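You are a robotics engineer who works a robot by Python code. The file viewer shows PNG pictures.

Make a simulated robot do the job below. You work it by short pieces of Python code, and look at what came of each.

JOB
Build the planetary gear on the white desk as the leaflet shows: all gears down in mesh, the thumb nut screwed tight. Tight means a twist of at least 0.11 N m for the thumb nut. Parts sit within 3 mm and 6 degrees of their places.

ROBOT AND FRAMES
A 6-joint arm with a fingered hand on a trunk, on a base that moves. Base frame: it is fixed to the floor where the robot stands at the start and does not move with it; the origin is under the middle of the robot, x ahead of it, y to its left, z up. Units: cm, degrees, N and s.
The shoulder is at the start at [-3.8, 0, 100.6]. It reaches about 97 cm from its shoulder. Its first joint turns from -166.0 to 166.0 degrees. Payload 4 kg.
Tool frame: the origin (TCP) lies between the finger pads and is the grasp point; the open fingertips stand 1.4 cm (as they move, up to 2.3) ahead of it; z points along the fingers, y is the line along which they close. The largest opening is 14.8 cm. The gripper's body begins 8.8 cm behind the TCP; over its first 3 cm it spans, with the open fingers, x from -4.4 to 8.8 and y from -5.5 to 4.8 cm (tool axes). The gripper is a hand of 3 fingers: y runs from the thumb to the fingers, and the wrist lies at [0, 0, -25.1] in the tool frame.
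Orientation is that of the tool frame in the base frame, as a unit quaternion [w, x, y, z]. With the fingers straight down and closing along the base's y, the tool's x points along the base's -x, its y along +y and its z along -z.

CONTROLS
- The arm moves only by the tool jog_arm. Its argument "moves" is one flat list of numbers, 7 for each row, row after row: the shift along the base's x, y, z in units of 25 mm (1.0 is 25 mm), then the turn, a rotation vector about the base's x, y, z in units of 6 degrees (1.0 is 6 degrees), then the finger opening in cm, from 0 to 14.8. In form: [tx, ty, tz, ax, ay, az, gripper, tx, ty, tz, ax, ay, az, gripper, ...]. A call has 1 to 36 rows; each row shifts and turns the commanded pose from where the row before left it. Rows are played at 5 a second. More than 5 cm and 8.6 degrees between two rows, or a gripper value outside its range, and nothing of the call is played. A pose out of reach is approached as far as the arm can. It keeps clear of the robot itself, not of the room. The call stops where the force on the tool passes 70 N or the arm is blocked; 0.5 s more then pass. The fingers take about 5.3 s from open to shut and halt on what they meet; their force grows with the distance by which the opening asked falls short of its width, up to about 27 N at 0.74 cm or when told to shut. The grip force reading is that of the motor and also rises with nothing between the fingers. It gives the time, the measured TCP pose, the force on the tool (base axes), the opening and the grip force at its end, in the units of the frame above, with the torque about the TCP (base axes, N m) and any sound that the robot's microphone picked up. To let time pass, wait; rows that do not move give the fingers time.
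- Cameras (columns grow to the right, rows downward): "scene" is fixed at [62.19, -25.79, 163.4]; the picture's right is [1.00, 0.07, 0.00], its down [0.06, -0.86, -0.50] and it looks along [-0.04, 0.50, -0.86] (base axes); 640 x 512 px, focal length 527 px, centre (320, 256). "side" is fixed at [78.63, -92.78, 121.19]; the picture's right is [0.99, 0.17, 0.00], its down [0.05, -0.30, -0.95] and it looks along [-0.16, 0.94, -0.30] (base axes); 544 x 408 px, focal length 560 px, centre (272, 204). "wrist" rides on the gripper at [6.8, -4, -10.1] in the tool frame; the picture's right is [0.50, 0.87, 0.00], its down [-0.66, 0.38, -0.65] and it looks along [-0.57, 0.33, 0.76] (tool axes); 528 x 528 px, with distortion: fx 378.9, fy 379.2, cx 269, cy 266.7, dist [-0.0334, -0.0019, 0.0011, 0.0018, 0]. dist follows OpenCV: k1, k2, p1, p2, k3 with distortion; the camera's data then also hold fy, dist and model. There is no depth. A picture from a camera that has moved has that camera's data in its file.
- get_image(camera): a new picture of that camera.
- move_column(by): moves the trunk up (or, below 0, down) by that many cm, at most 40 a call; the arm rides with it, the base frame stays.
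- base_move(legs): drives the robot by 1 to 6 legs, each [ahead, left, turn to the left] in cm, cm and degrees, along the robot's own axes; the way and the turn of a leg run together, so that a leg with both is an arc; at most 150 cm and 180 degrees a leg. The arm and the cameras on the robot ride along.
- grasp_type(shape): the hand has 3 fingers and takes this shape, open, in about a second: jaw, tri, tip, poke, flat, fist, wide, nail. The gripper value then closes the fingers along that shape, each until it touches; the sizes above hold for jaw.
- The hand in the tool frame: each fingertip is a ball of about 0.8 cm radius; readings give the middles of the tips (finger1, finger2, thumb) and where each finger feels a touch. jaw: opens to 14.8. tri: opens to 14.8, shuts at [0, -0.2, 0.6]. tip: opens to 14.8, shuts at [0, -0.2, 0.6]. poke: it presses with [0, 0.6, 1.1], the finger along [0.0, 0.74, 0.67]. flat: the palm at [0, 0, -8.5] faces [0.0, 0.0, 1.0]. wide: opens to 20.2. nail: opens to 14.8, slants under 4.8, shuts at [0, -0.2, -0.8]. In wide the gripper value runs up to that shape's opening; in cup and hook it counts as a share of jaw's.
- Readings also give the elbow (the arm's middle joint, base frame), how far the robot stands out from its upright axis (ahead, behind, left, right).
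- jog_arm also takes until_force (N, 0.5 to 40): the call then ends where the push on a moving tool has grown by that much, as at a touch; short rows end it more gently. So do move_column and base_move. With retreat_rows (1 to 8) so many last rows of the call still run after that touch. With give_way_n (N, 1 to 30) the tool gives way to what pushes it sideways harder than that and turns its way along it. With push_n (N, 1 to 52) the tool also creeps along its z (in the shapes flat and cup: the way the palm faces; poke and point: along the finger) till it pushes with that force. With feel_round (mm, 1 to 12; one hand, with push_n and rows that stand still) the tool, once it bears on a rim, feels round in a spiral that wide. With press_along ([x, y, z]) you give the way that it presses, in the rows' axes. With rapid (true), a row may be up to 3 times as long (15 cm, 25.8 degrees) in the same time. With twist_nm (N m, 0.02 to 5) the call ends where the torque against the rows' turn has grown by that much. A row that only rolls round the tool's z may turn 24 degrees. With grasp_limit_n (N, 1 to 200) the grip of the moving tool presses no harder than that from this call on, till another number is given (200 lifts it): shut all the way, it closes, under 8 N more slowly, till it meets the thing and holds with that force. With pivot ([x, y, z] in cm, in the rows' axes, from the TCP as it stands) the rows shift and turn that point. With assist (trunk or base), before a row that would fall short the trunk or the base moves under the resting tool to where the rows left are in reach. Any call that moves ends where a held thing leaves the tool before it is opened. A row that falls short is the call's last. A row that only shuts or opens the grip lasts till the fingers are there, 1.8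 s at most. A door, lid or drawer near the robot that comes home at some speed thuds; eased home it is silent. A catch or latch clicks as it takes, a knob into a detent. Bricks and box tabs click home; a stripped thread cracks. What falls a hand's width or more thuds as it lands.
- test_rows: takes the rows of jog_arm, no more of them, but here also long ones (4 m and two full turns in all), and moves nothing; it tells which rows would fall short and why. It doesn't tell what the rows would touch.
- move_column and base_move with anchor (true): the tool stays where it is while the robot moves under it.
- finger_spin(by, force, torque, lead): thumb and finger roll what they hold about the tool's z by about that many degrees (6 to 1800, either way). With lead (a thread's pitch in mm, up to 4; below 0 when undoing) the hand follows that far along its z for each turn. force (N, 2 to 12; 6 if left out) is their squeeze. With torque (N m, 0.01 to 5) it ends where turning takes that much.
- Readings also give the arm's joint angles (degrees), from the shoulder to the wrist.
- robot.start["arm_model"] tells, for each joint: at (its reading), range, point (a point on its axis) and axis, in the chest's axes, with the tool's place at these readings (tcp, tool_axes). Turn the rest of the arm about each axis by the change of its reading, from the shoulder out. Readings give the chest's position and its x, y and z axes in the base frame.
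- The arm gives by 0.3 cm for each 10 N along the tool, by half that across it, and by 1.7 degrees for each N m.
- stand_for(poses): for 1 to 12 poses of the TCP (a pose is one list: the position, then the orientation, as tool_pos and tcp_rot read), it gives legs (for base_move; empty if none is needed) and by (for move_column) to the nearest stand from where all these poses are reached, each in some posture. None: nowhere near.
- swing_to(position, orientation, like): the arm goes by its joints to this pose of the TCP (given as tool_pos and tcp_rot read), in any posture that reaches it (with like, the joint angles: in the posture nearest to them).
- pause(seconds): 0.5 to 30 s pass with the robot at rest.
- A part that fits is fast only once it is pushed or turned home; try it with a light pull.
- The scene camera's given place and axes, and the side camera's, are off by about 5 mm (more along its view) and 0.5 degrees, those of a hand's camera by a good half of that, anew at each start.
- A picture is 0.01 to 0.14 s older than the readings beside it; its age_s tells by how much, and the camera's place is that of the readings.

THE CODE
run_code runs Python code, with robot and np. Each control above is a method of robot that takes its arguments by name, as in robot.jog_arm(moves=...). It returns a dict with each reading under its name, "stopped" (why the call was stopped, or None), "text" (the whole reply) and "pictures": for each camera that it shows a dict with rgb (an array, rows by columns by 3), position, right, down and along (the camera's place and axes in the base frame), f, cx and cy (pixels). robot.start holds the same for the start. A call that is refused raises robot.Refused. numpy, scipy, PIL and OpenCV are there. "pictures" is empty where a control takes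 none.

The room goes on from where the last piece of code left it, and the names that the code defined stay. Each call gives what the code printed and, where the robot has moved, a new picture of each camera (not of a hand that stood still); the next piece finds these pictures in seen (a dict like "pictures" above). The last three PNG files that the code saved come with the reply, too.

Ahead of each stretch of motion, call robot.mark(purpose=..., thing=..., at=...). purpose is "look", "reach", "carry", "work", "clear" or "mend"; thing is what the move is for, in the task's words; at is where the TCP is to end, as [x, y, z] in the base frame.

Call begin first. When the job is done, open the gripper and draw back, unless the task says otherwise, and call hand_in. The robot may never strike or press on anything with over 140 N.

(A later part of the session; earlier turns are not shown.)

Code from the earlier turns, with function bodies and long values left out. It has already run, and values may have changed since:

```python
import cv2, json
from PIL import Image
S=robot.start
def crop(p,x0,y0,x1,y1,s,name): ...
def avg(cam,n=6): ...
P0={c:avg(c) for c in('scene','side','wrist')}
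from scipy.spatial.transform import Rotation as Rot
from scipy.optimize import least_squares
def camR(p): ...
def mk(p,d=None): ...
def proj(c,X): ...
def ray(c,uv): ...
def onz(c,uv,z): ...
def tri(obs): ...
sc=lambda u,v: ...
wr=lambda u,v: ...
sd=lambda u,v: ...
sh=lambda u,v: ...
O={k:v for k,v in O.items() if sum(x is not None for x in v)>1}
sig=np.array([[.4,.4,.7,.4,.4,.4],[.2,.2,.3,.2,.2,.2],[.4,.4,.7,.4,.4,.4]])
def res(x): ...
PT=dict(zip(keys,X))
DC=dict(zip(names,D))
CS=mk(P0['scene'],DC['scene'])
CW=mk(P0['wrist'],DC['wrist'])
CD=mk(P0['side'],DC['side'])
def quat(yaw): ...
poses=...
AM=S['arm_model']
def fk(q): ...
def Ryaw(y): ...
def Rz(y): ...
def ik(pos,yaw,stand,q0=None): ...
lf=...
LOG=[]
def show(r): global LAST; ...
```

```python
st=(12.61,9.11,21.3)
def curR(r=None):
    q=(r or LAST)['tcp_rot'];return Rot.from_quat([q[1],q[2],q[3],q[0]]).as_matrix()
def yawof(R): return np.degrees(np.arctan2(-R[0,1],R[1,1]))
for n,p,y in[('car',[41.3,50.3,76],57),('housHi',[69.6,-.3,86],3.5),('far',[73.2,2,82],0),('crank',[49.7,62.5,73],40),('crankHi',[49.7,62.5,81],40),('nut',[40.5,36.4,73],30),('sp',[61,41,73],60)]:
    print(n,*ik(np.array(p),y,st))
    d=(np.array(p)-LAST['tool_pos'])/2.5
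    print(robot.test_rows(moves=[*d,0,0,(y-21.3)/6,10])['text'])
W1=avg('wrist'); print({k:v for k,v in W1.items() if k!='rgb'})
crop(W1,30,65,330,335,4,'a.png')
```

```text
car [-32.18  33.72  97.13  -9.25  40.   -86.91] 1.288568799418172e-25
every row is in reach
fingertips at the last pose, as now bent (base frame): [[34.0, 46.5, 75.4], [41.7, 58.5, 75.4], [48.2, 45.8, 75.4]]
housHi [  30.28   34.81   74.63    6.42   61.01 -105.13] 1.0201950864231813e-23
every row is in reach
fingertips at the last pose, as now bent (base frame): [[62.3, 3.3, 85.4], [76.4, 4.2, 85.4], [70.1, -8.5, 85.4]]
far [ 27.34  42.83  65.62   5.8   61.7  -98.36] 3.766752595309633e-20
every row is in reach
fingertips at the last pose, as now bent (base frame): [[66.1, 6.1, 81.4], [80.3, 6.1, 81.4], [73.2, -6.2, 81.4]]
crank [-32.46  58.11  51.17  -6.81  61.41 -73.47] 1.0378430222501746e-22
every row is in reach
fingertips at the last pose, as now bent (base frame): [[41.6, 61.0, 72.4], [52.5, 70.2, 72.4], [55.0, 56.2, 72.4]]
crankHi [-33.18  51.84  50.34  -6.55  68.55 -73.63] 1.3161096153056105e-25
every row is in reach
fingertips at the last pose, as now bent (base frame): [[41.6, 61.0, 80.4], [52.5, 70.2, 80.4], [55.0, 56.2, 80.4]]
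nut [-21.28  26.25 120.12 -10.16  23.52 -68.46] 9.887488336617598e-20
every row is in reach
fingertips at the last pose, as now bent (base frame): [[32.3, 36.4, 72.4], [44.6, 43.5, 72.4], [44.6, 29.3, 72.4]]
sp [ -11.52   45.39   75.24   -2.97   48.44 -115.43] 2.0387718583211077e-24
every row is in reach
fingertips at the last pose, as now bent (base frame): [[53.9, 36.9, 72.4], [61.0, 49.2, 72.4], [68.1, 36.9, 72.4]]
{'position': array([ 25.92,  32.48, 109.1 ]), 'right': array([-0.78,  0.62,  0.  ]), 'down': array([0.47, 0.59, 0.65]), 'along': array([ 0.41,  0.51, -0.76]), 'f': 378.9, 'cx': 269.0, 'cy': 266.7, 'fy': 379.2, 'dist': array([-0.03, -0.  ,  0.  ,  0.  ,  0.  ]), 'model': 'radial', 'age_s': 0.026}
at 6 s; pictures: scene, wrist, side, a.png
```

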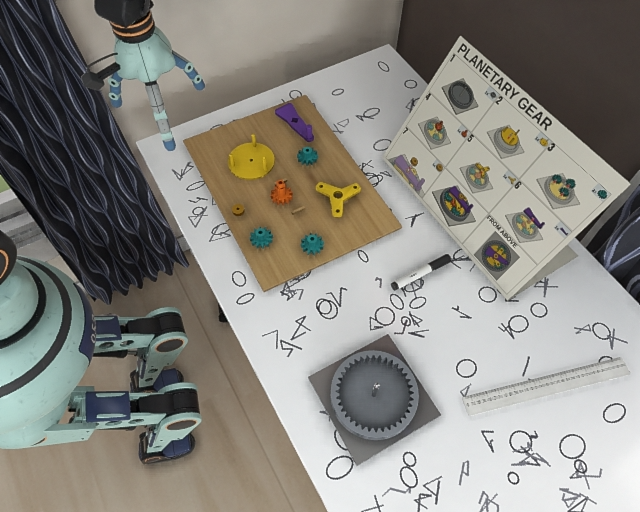

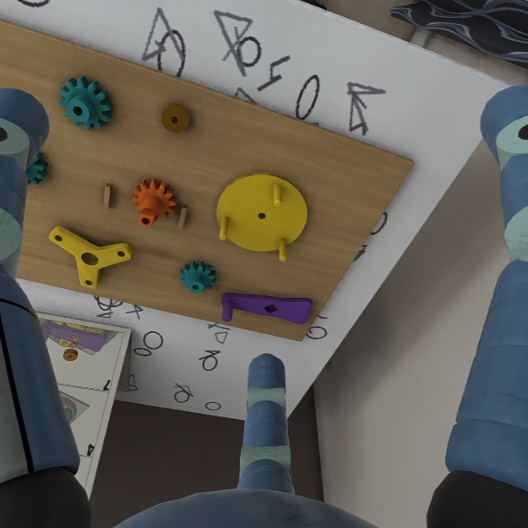

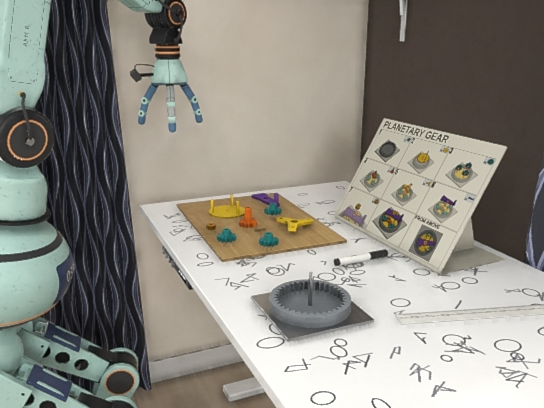

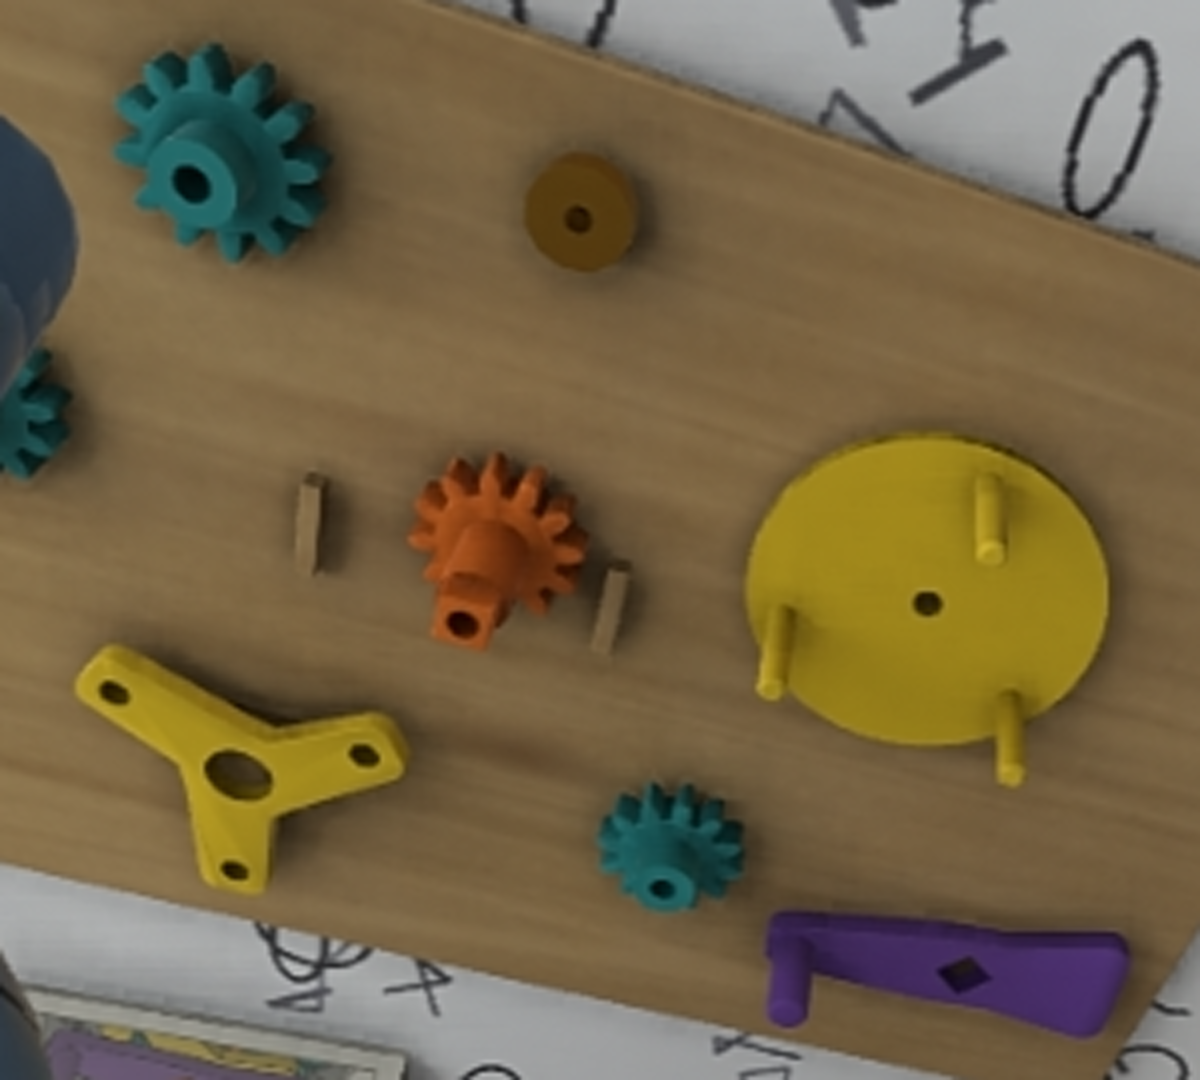

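```python
CMD={'p':np.array(LAST['tool_pos']),'R':curR(),'g':14.8}
def sync(r=None):
    r=r or LAST; CMD['p']=np.array(r['tool_pos'],float); CMD['R']=curR(r)
def path_rows(wps,R1=None,g=None,v=3.5,w=7.5,blend=3.0,nmin=1,rot_win=(0,1),g_from=0):
    """rounded polyline from the commanded pose, eased at both ends"""
    pts=[CMD['p']]+[np.array(p,float) for p in wps]
    dense=[pts[0]]
    for i in range(1,len(pts)-1):
        a,b,c=pts[i-1],pts[i],pts[i+1]
        la,lc=np.linalg.norm(b-a),np.linalg.norm(c-b)
        p0=b+(a-b)/la*min(blend,la*.5);p2=b+(c-b)/lc*min(blend,lc*.5)
        for t in np.linspace(0,1,12): dense.append((1-t)**2*p0+2*t*(1-t)*b+t*t*p2)
    dense.append(pts[-1]);dense=np.array(dense)
    s=np.r_[0,np.cumsum(np.linalg.norm(np.diff(dense,axis=0),axis=1))];L=s[-1]
    R1=CMD['R'] if R1 is None else R1
    rv=np.degrees(Rot.from_matrix(R1@CMD['R'].T).as_rotvec())
    n=max(nmin,1)
    while True:
        t=np.linspace(0,1,n+1);e=.35*t+.65*(3*t*t-2*t**3)
        Pp=np.stack([np.interp(e*L,s,dense[:,k]) for k in range(3)],1)
        f=np.clip((t-rot_win[0])/(rot_win[1]-rot_win[0]),0,1)
        if np.linalg.norm(np.diff(Pp,axis=0),axis=1).max()<=v+1e-6 and np.diff(f).max()*np.linalg.norm(rv)<=w+1e-6: break
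        n+=1
    g=CMD['g'] if g is None else g
    rows=[[*((Pp[i+1]-Pp[i])/2.5),*(rv*(f[i+1]-f[i])/6),g if t[i]>=g_from else CMD['g']] for i in range(n)]
    return rows
KEYS=('clock','tool_pos','wrist_force','wrist_torque','finger_gap','grip_force','fingertips')
def brief(r):
    global LAST
    LAST=r;LOG.append(r)
    skip=('elbow','trunk travel','robot x','stands out','chest','shape','tcp_rot')
    print('\n'.join(l for l in r['text'].split('\n') if not l.startswith(skip)))
    R=curR(r);print('yaw %.2f'%yawof(R),'lean',np.degrees(R[:2,2]),'cmd',CMD['p'],'chest',r['chest position'])
    return r
def play(rows,**kw):
    rows=np.array(rows,float)
    r=robot.jog_arm(moves=[float(x) for x in rows.ravel()],**kw)
    for row in rows:
        CMD['p']=CMD['p']+row[:3]*2.5;CMD['R']=Rot.from_rotvec(np.radians(row[3:6]*6)).as_matrix()@CMD['R']
    CMD['g']=rows[-1,6]
    if r['stopped'] or 'push_n' in kw or 'give_way_n' in kw or 'pivot' in kw: sync(r)
    return brief(r)
def go(wps,yaw=None,g=None,R=None,kw={},**k):
    if np.ndim(wps)==1: wps=[wps]
    return play(path_rows(wps,R if R is not None else(None if yaw is None else Ryaw(yaw)),g,**k),**kw)
WV=[('w0',P0['wrist'],S),('w1',W1,LAST)]
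def wshot(name):
    p=avg('wrist');WV.append((name,p,LAST));return p
robot.mark(purpose='reach',thing='planet carrier',at=[41.26,50.3,79])
brief(robot.grasp_type(shape='tip'))
go([[41.26,50.3,85],[41.26,50.3,79]],yaw=57,g=11.2,blend=6)
W2=wshot('w2');crop(W2,0,0,528,528,2,'a.png')
```

```text
clock: 6.9
tool_pos: [30.89, 38.58, 98.98]
wrist_force: [1.0, -0.2, 0.6]
wrist_torque: [0.01, 0.02, 0.02]
finger_gap: 14.78
grip_force: 0.0
fingertips: [[7.19, 4.1, 0.61], [-7.04, 4.08, 0.62], [0.11, -8.24, 0.55]]
joint angles: [-37.6, -6.1, 0.0, 116.6, -7.8, 60.9, -49.1]
stops so far: 1
yaw 21.32 lean [0. 0.] cmd [30.89 38.58 98.98] chest [6.16, 6.86, 101.16]
clock: 9.4
tool_pos: [41.37, 50.16, 78.93]
wrist_force: [0.5, -0.1, -0.7]
wrist_torque: [0.02, 0.0, 0.02]
finger_gap: 10.94
grip_force: 0.0
fingertips: [[5.51, 3.23, 0.59], [-5.59, 3.19, 0.55], [0.03, -6.36, 0.58]]
joint angles: [-31.9, 30.6, 0.0, 97.0, -8.3, 43.3, -88.2]
joints allow a turn about the tool's z of: [260.0, -80.0]
stops so far: 1
yaw 56.97 lean [-0.21  0.15] cmd [41.26 50.3  79.  ] chest [6.16, 6.85, 101.16]
at 9 s; pictures: scene, wrist, side, a.png
```

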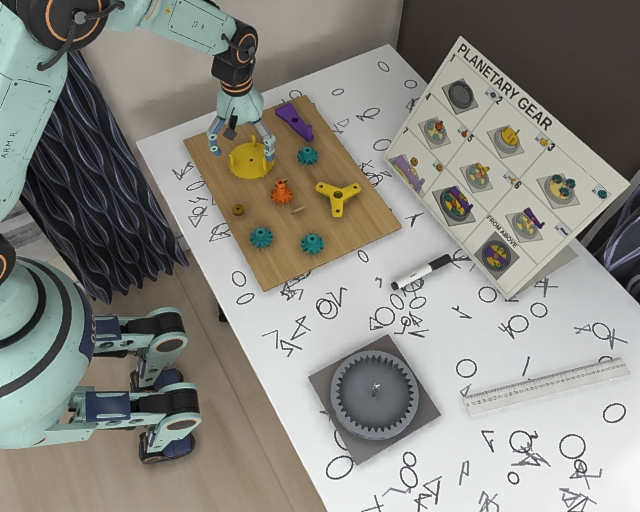

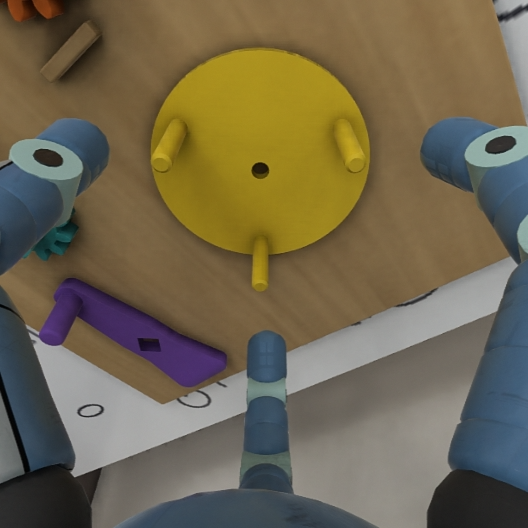

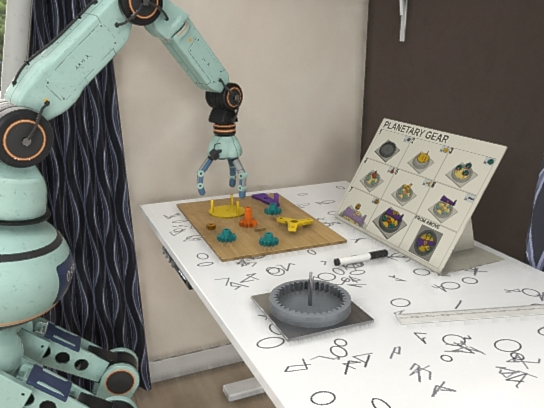

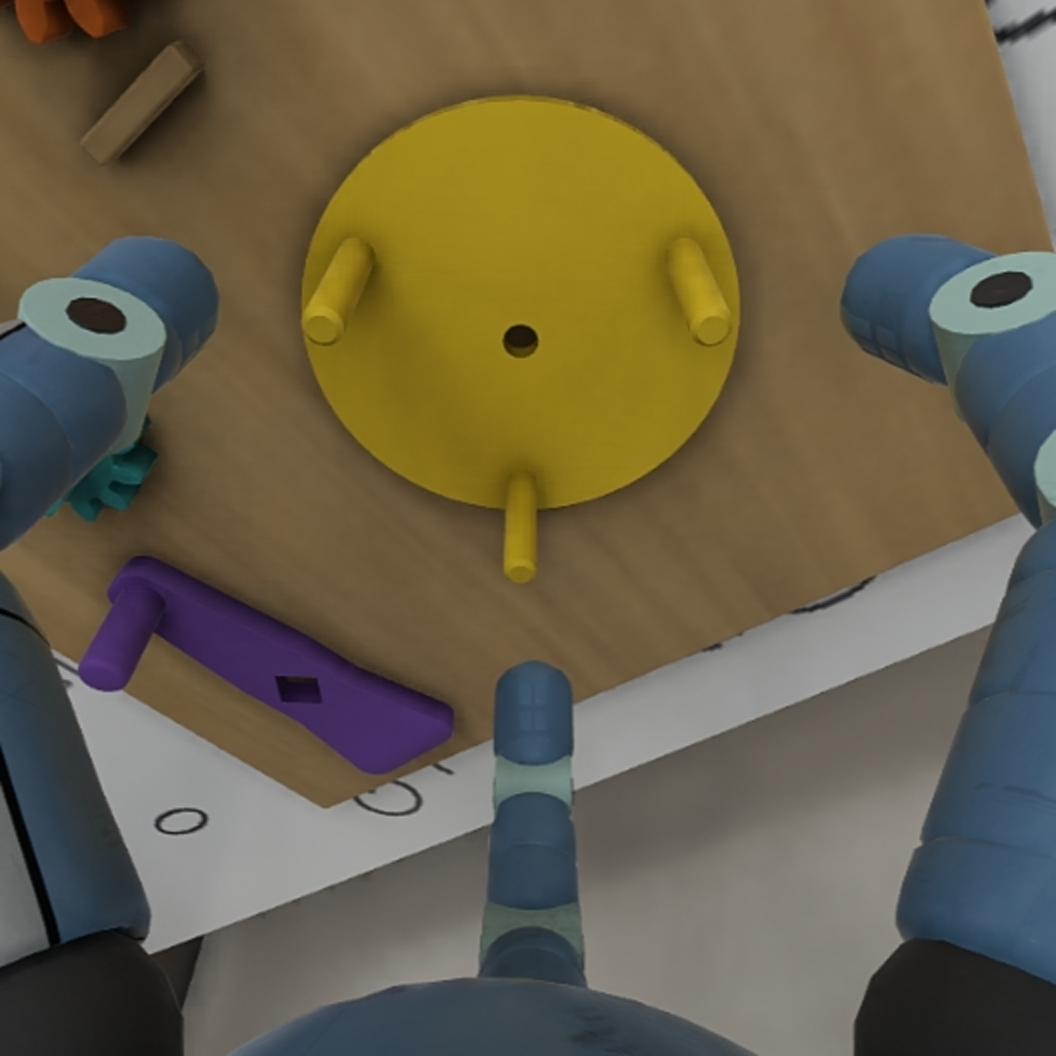

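```python
from scipy.ndimage import map_coordinates, gaussian_filter
def circ(c,r,n=60,a0=0,a1=360,R=None):
    a=np.radians(np.linspace(a0,a1,n,endpoint=(a1-a0<360)));q=np.stack([r*np.cos(a),r*np.sin(a),0*a],1)
    return np.asarray(c)+(q if R is None else q@R.T)
def over(c,curves,box,s,name,pts=(),gain=1.0):
    x0,y0,x1,y1=box
    a=cv2.resize(np.ascontiguousarray(c['rgb'][y0:y1,x0:x1]),None,fx=s,fy=s,interpolation=cv2.INTER_CUBIC)
    a=np.clip(a*gain,0,255).astype(np.uint8)
    cols=[(255,0,0),(0,255,0),(0,120,255),(255,0,255),(255,255,255),(0,255,255)]
    for i,cu in enumerate(curves):
        for u in (proj(c,cu)-[x0,y0])*s-.5: cv2.circle(a,(int(round(u[0])),int(round(u[1]))),1,cols[i%6],-1)
    for p in pts:
        u=(proj(c,p)-[x0,y0])*s-.5;cv2.drawMarker(a,(int(round(u[0])),int(round(u[1]))),(255,0,0),cv2.MARKER_CROSS,14,1)
    Image.fromarray(a).save(name)
def samp(im,uv):
    return np.stack([map_coordinates(im[...,k],[uv[...,1]-.5,uv[...,0]-.5],order=1,mode='nearest') for k in range(im.shape[2])],-1)
def edges(c,cu,rng,im=None):
    im=c['rgb'].astype(float) if im is None else im
    u=proj(c,cu);t=np.gradient(u,axis=0);t/=np.linalg.norm(t,axis=1,keepdims=True)+1e-9;n=np.stack([t[:,1],-t[:,0]],1)
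    o=np.arange(-rng,rng+.01,.1);q=u[:,None]+o[None,:,None]*n[:,None]
    g=np.linalg.norm(samp(im,q+.7*n[:,None])-samp(im,q-.7*n[:,None]),axis=-1)
    g=gaussian_filter(g,(0,4));k=g.argmax(1)
    return u+o[k][:,None]*n,n,(g.max(1)>5)&(k>0)&(k<len(o)-1)
def fit(c,model,x0,rngs=(5,3,2,1.5),prior=None,im=None):
    x=np.array(x0,float)
    for rg in rngs:
        E=[edges(c,cu,rg,im) for cu in model(x)]
        def f(y):
            r=[(((proj(c,cu)-e)*n).sum(1))[ok] for cu,(e,n,ok) in zip(model(y),E)]
            if prior: r.append(np.atleast_1d(prior(y)))
            return np.concatenate(r)
        s=least_squares(f,x,loss='soft_l1',f_scale=.4);x=s.x
    return x,np.median(np.abs(s.fun))
w1=lambda u,v:(30+u/4,65+v/4); w2=lambda u,v:(u/2,v/2)
OB={k:{n:u for n,u in zip(('scene','w0','side'),v) if u} for k,v in O.items()}
for k,u in dict(carH=w1(927,603),pinA=w1(991,552),pinB=w1(1011,776),pinC=w1(768,688),nut=w1(578,219),sun=w1(462,624),p1=w1(191,184),p3=w1(661,888),spC=w1(238,775),sp1=w1(363,755),sp2=w1(114,692),sp3=w1(234,870),crH=w1(964,975)).items():OB[k]['w1']=u
for k,u in dict(carH=w2(520.5,341.5),pinA=w2(712,330),pinB=w2(519.5,573.5),pinC=w2(321,329),crH=w2(298,689),b3=w2(328,807)).items():OB[k]['w2']=u
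def bundle(verbose=True):
    global PT,DC,DW,OD
    V={n:p for n,p,_ in WV};keys=list(OB)
    def cams(x):
        C={'scene':mk(P0['scene'],x[0:6]),'side':mk(P0['side'],x[6:12])}
        for n in used: C[n]=mk(V[n],x[12:18])
        R=Rz(x[20]);C['w0']['t']=R@C['w0']['t']+[x[18],x[19],0];C['w0']['R']=R@C['w0']['R']
        return C
    used={n for v in OB.values() for n in v}-{'scene','side'}
    sg=np.r_[sig[0],sig[2],sig[1],.5,.5,.5]
    C=cams(np.zeros(21));X0=np.array([tri([(C[n],np.array(u)) for n,u in OB[k].items()]) for k in keys])
    def res(x):
        C=cams(x);X=x[21:].reshape(-1,3);r=list(x[:21]/sg)
        for k,Xk in zip(keys,X):
            for n,u in OB[k].items(): r+=list((proj(C[n],Xk)-u)/.35)
        for g in(['b1','b2','b3','b4'],['p1','p2','p3'],['pinA','pinB','pinC'],['h1','h3','h4'],['spC','sp1','sp2','sp3']):
            z=X[[keys.index(k) for k in g],2]; r+=list((z-z.mean())/.03)
        return np.array(r)
    s=least_squares(res,np.r_[np.zeros(21),X0.ravel()]);x=s.x
    PT=dict(zip(keys,x[21:].reshape(-1,3)));DC={'scene':x[:6],'side':x[6:12]};DW=x[12:18];OD=x[18:21]
    print(x[:18].reshape(3,6),OD,2*s.cost,len(s.fun)-len(x))
    if verbose:
        for k in keys:print(k,PT[k])
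bundle()
c=mk(W2,DW)
x,e=fit(c,lambda x:[circ([x[0],x[1],PT['carH'][2]],x[2],80,-20,200),circ([x[0],x[1],PT['carH'][2]],x[3],30)],[*PT['carH'][:2],5.1,.4]);print(x,e)
for k in'ABC':
    d=PT['pin'+k]-PT['carH'];print(np.hypot(*d[:2]),np.degrees(np.arctan2(d[1],d[0])),d[2])
def tips(r=None):
    r=r or LAST;return np.array(r['tool_pos'])+np.array(r['fingertips'])@curR(r).T
over(c,[circ([x[0],x[1],PT['carH'][2]],x[2]),circ([x[0],x[1],PT['carH'][2]],x[3],20)]+[circ(PT['pin'+k],.3,16) for k in'ABC']+[circ(t,.8,24) for t in tips()],(20,30,508,400),3,'a.png',tips())
```

```text
[[ 0.29 -0.07  0.08 -0.04 -0.03  0.01]
 [ 0.11 -0.14 -0.22  0.02  0.07 -0.05]
 [ 0.25 -0.02  0.1   0.08 -0.12  0.05]] [-0.05  0.22 -0.03] 68.86078048337079 111
carH [41.43 50.79 72.27]
pinA [37.66 48.98 75.78]
pinB [41.71 55.07 75.81]
pinC [44.99 48.54 75.81]
nut [40.67 36.95 73.05]
sun [49.3  41.68 76.58]
p1 [46.36 30.65 74.33]
p2 [56.85 29.88 74.32]
p3 [53.93 52.82 74.32]
spC [61.34 41.77 73.46]
sp1 [57.65 43.71 73.47]
sp2 [61.5  37.57 73.47]
sp3 [64.89 44.01 73.47]
crH [50.04 63.27 72.63]
crK [53.82 58.69 75.46]
b1 [48.21 19.09 71.43]
b2 [75.13 36.02 71.46]
b3 [51.65 73.18 71.44]
b4 [24.72 56.34 71.44]
h1 [58.26  2.58 71.57]
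h3 [81.56 -2.29 71.57]
h4 [ 67.51 -11.58  71.58]
shT [69.88 -0.2  78.84]
shB [69.92  0.13 72.08]
[41.43 50.77  5.19  0.43] 0.09958885177076705
4.186977890099791 -154.26272573753053 3.510725387052844
4.280228708349669 86.33375812955973 3.53309587345521
4.208214068794016 -32.39467917955087 3.538165154635365
at 9 s; pictures: a.png
```

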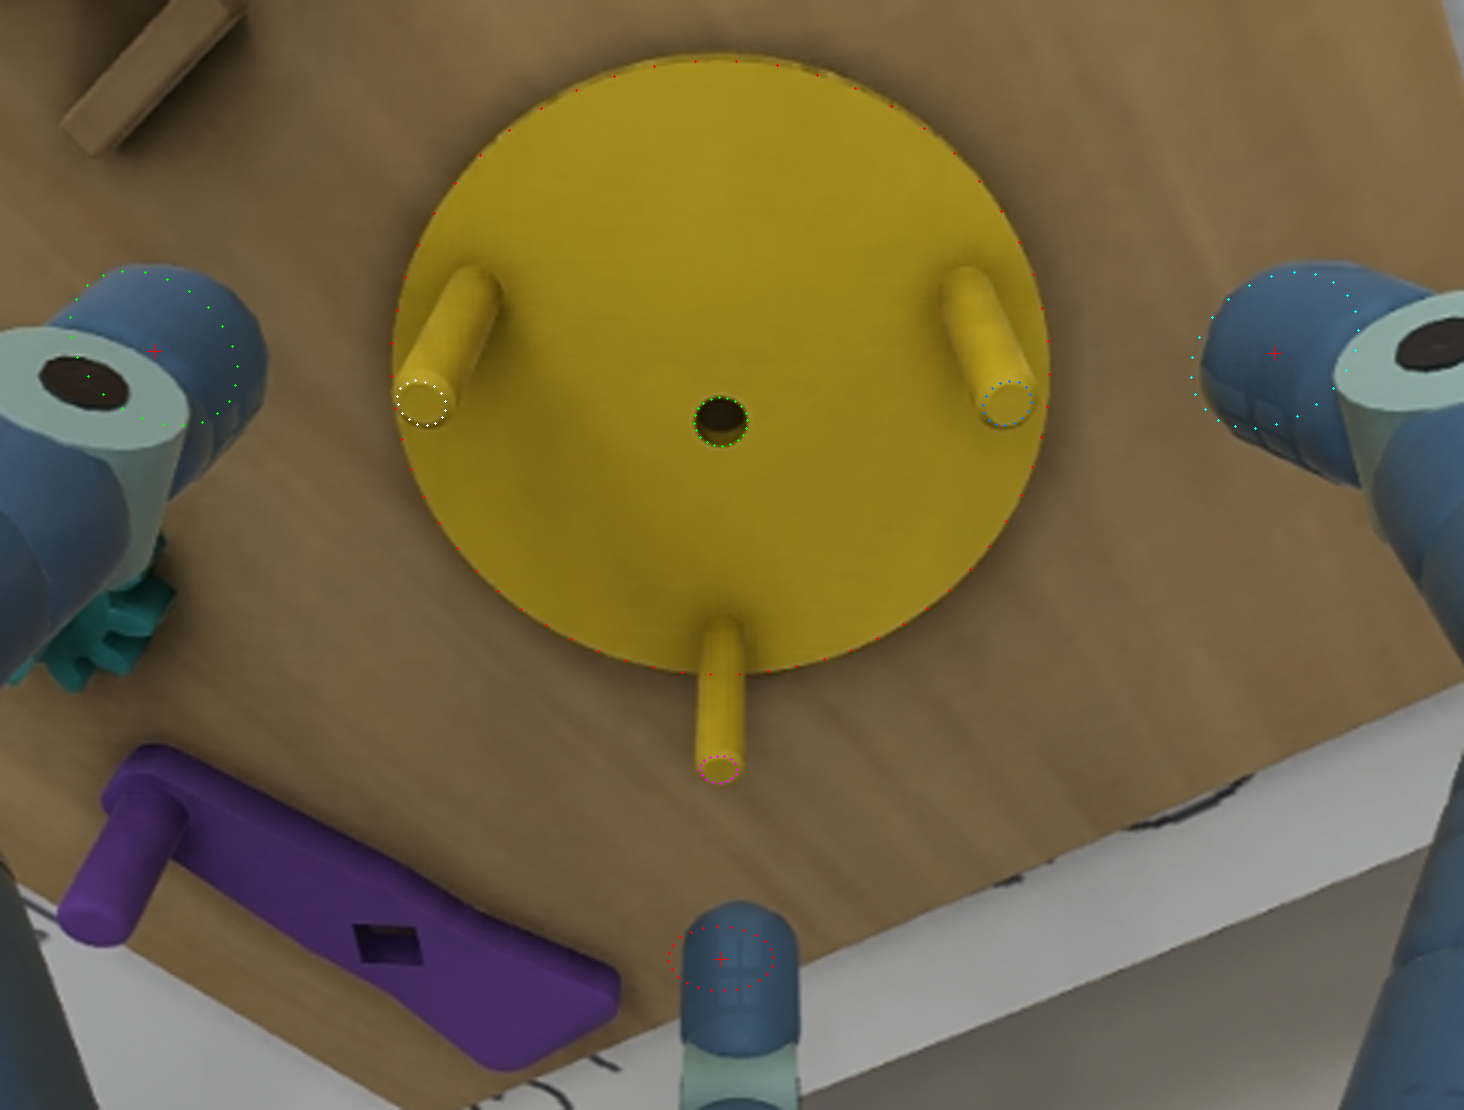

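```python
def err(): return np.array(LAST['tool_pos'])-CMD['p']
def grip(g,n=1,**kw): return play([[0,0,0,0,0,0,g]]*n,**kw)
T=np.array([41.5,50.78,75.5])
robot.mark(purpose='reach',thing='planet carrier',at=list(T))
go(T-err(),yaw=56.6,g=10.3,v=1.5)
W=wshot('w3');c=mk(W,DW)
over(c,[circ(PT['carH'],5.19),circ(PT['carH'],.43,20)]+[circ(PT['pin'+k],.3,16) for k in'ABC'],(20,30,508,400),3,'a.png',tips())
crop(avg('side'),185,140,275,235,10,'b.png')
```

```text
clock: 10.4
tool_pos: [41.41, 50.94, 75.62]
wrist_force: [0.5, -0.1, -0.1]
wrist_torque: [-0.04, -0.01, -0.01]
finger_gap: 10.16
grip_force: 0.1
fingertips: [[5.03, 2.89, 0.64], [-5.17, 2.93, 0.64], [-0.01, -5.91, 0.59]]
joint angles: [-31.9, 34.8, 0.0, 95.9, -8.8, 40.3, -87.4]
joints allow a turn about the tool's z of: [260.0, -80.0]
stops so far: 1
yaw 56.87 lean [-0.26 -0.01] cmd [41.39 50.92 75.57] chest [6.16, 6.85, 101.16]
at 10 s; pictures: scene, wrist, side, a.png, b.png
```

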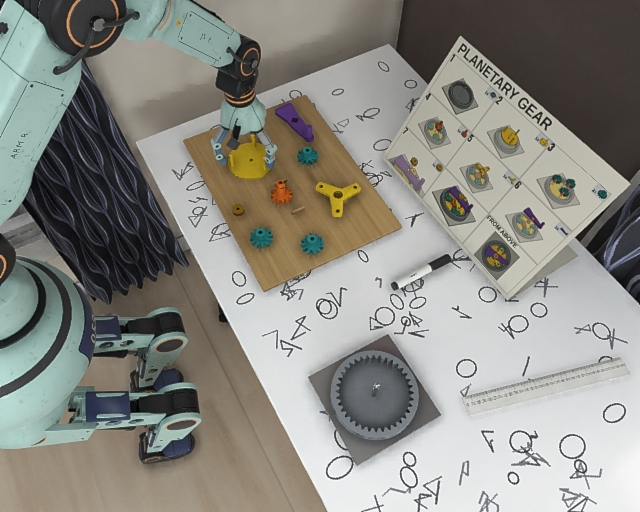

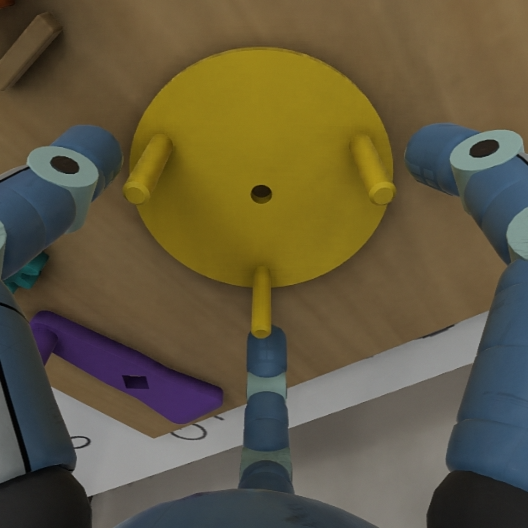

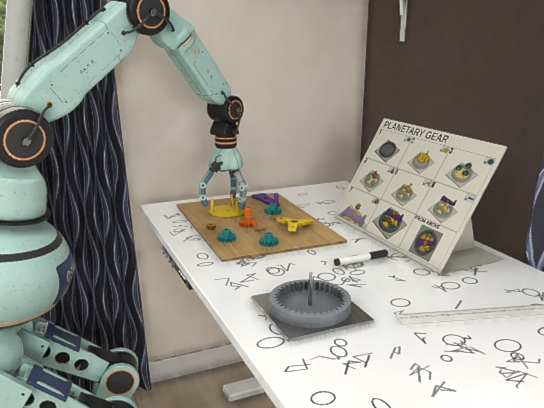

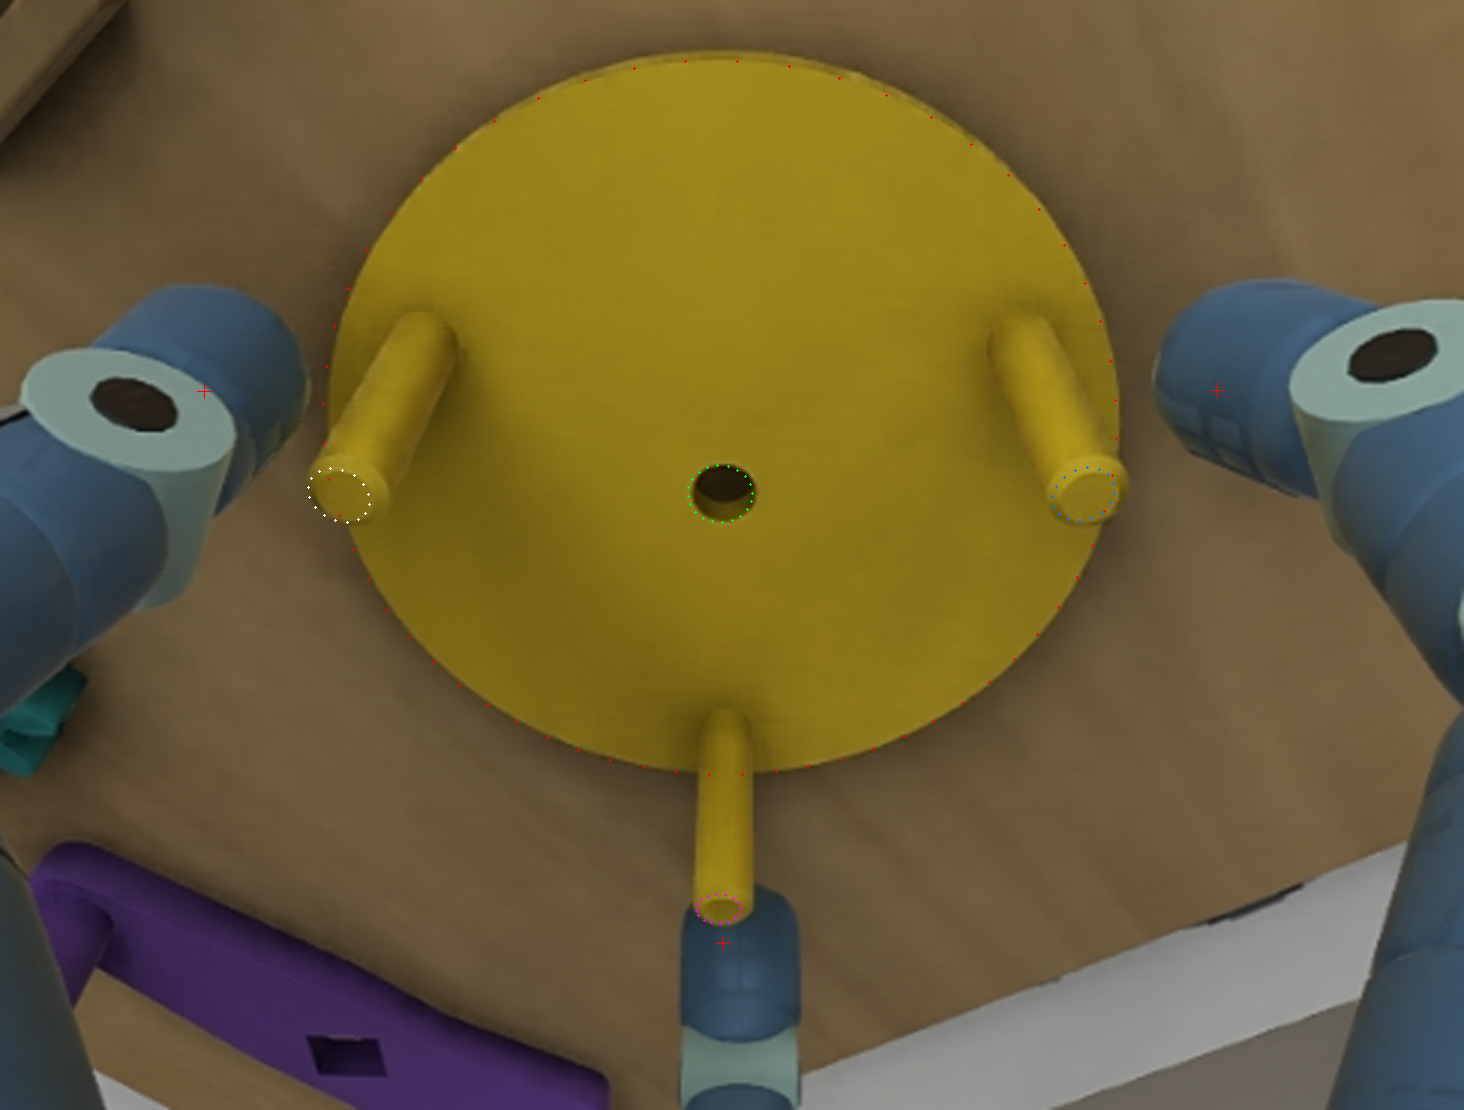

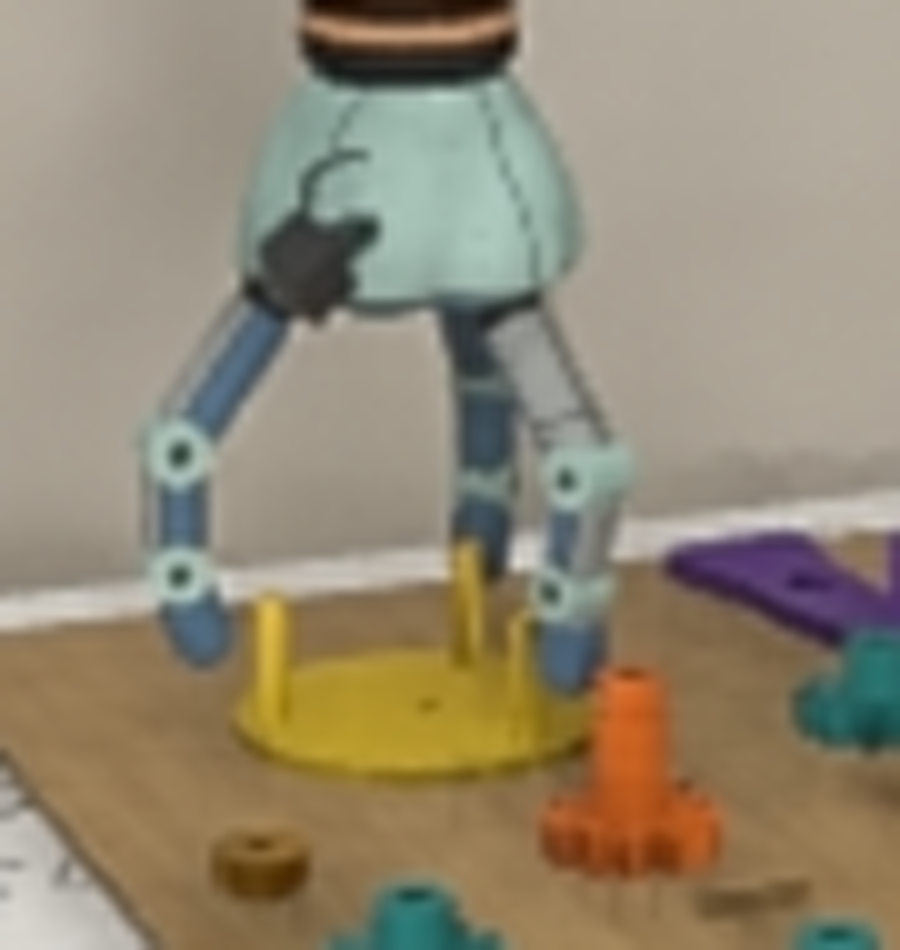

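```python
rows=path_rows([CMD['p']+[.16,-.14,-.1]],Ryaw(56.2),9.8)+[[0,0,0,0,0,0,8.0]]*2
play(rows,grasp_limit_n=10)
W=wshot('w4');crop(W,20,30,508,400,3,'a.png')
```

```text
clock: 11.5
tool_pos: [41.53, 50.73, 75.23]
wrist_force: [0.3, -0.6, -0.4]
mean force: [0.15, 0.05, 0.45]
wrist_torque: [-0.03, -0.04, 0.02]
finger_gap: 8.64
grip_force: 9.6
fingertips: [[4.56, 2.51, 0.58], [-4.44, 2.53, 0.61], [-0.09, -5.13, 0.58]]
touch: [[4.05, 2.44, 0.64], [-3.99, 2.44, 0.57], [0.05, -4.53, 0.59]]
joint angles: [-31.6, 34.9, 0.0, 95.9, -8.8, 40.1, -87.2]
joints allow a turn about the tool's z of: [260.0, -80.0]
stops so far: 1
yaw 56.46 lean [-0.16  0.05] cmd [41.55 50.78 75.47] chest [6.16, 6.86, 101.16]
at 12 s; pictures: scene, wrist, side, a.png
```

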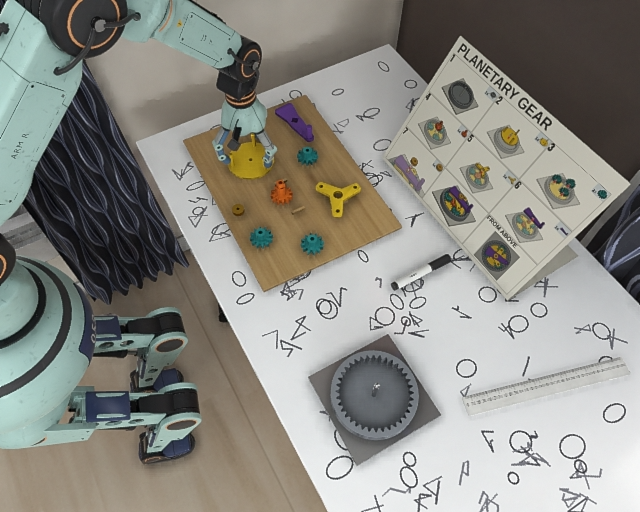

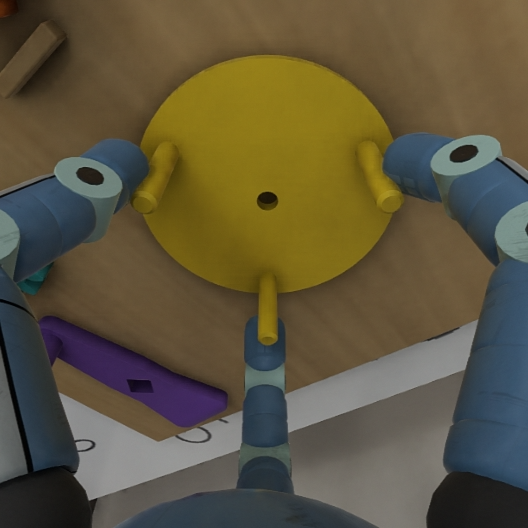

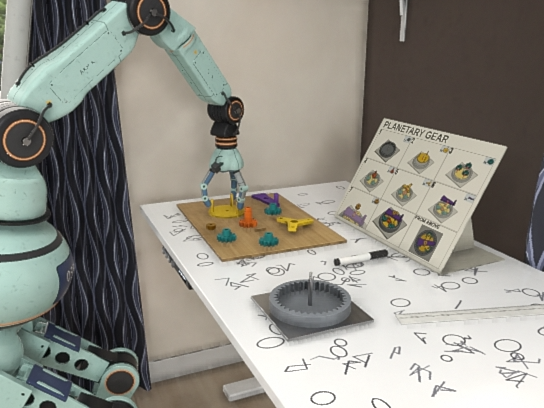

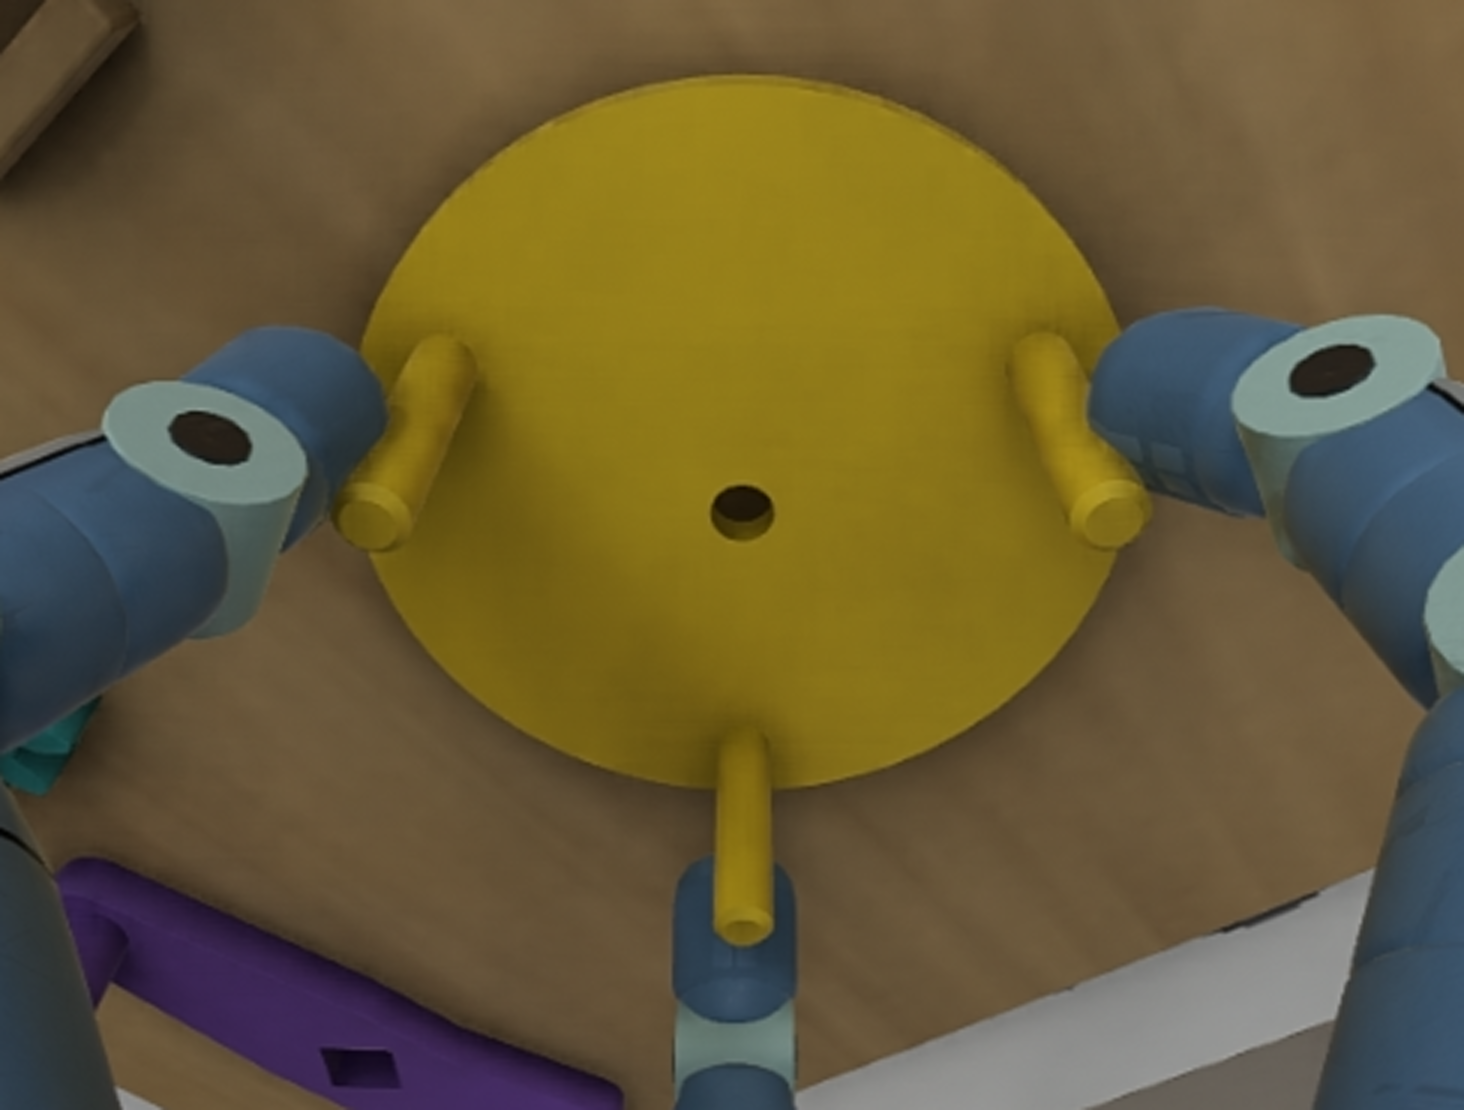

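```python
robot.mark(purpose='carry',thing='planet carrier',at=[69.9,0,75.9])
p=CMD['p'].copy()
go([[p[0],p[1],84.5],[66,14,84.5],[68.5,7.5,84]],yaw=3.5,blend=5,rot_win=(.15,1))
W=wshot('w5');crop(W,0,0,528,400,3,'a.png')
```

```text
clock: 16.6
tool_pos: [68.6, 7.39, 84.1]
wrist_force: [-0.2, 0.1, -0.1]
wrist_torque: [-0.01, -0.01, -0.03]
finger_gap: 8.6
grip_force: 10.0
fingertips: [[4.56, 2.51, 0.58], [-4.54, 2.63, 0.62], [0.04, -4.97, 0.71]]
touch: [[3.96, 2.4, 0.68], [-4.04, 2.41, 0.6], [-0.01, -4.44, 0.63]]
joint angles: [22.8, 33.7, 0.0, 79.2, 4.9, 56.9, -97.3]
joints allow a turn about the tool's z of: [270.0, -70.0]
stops so far: 1
yaw 3.44 lean [ 0.   -0.11] cmd [68.5  7.5 84. ] chest [6.17, 6.86, 101.16]
at 17 s; pictures: scene, wrist, side, a.png
```

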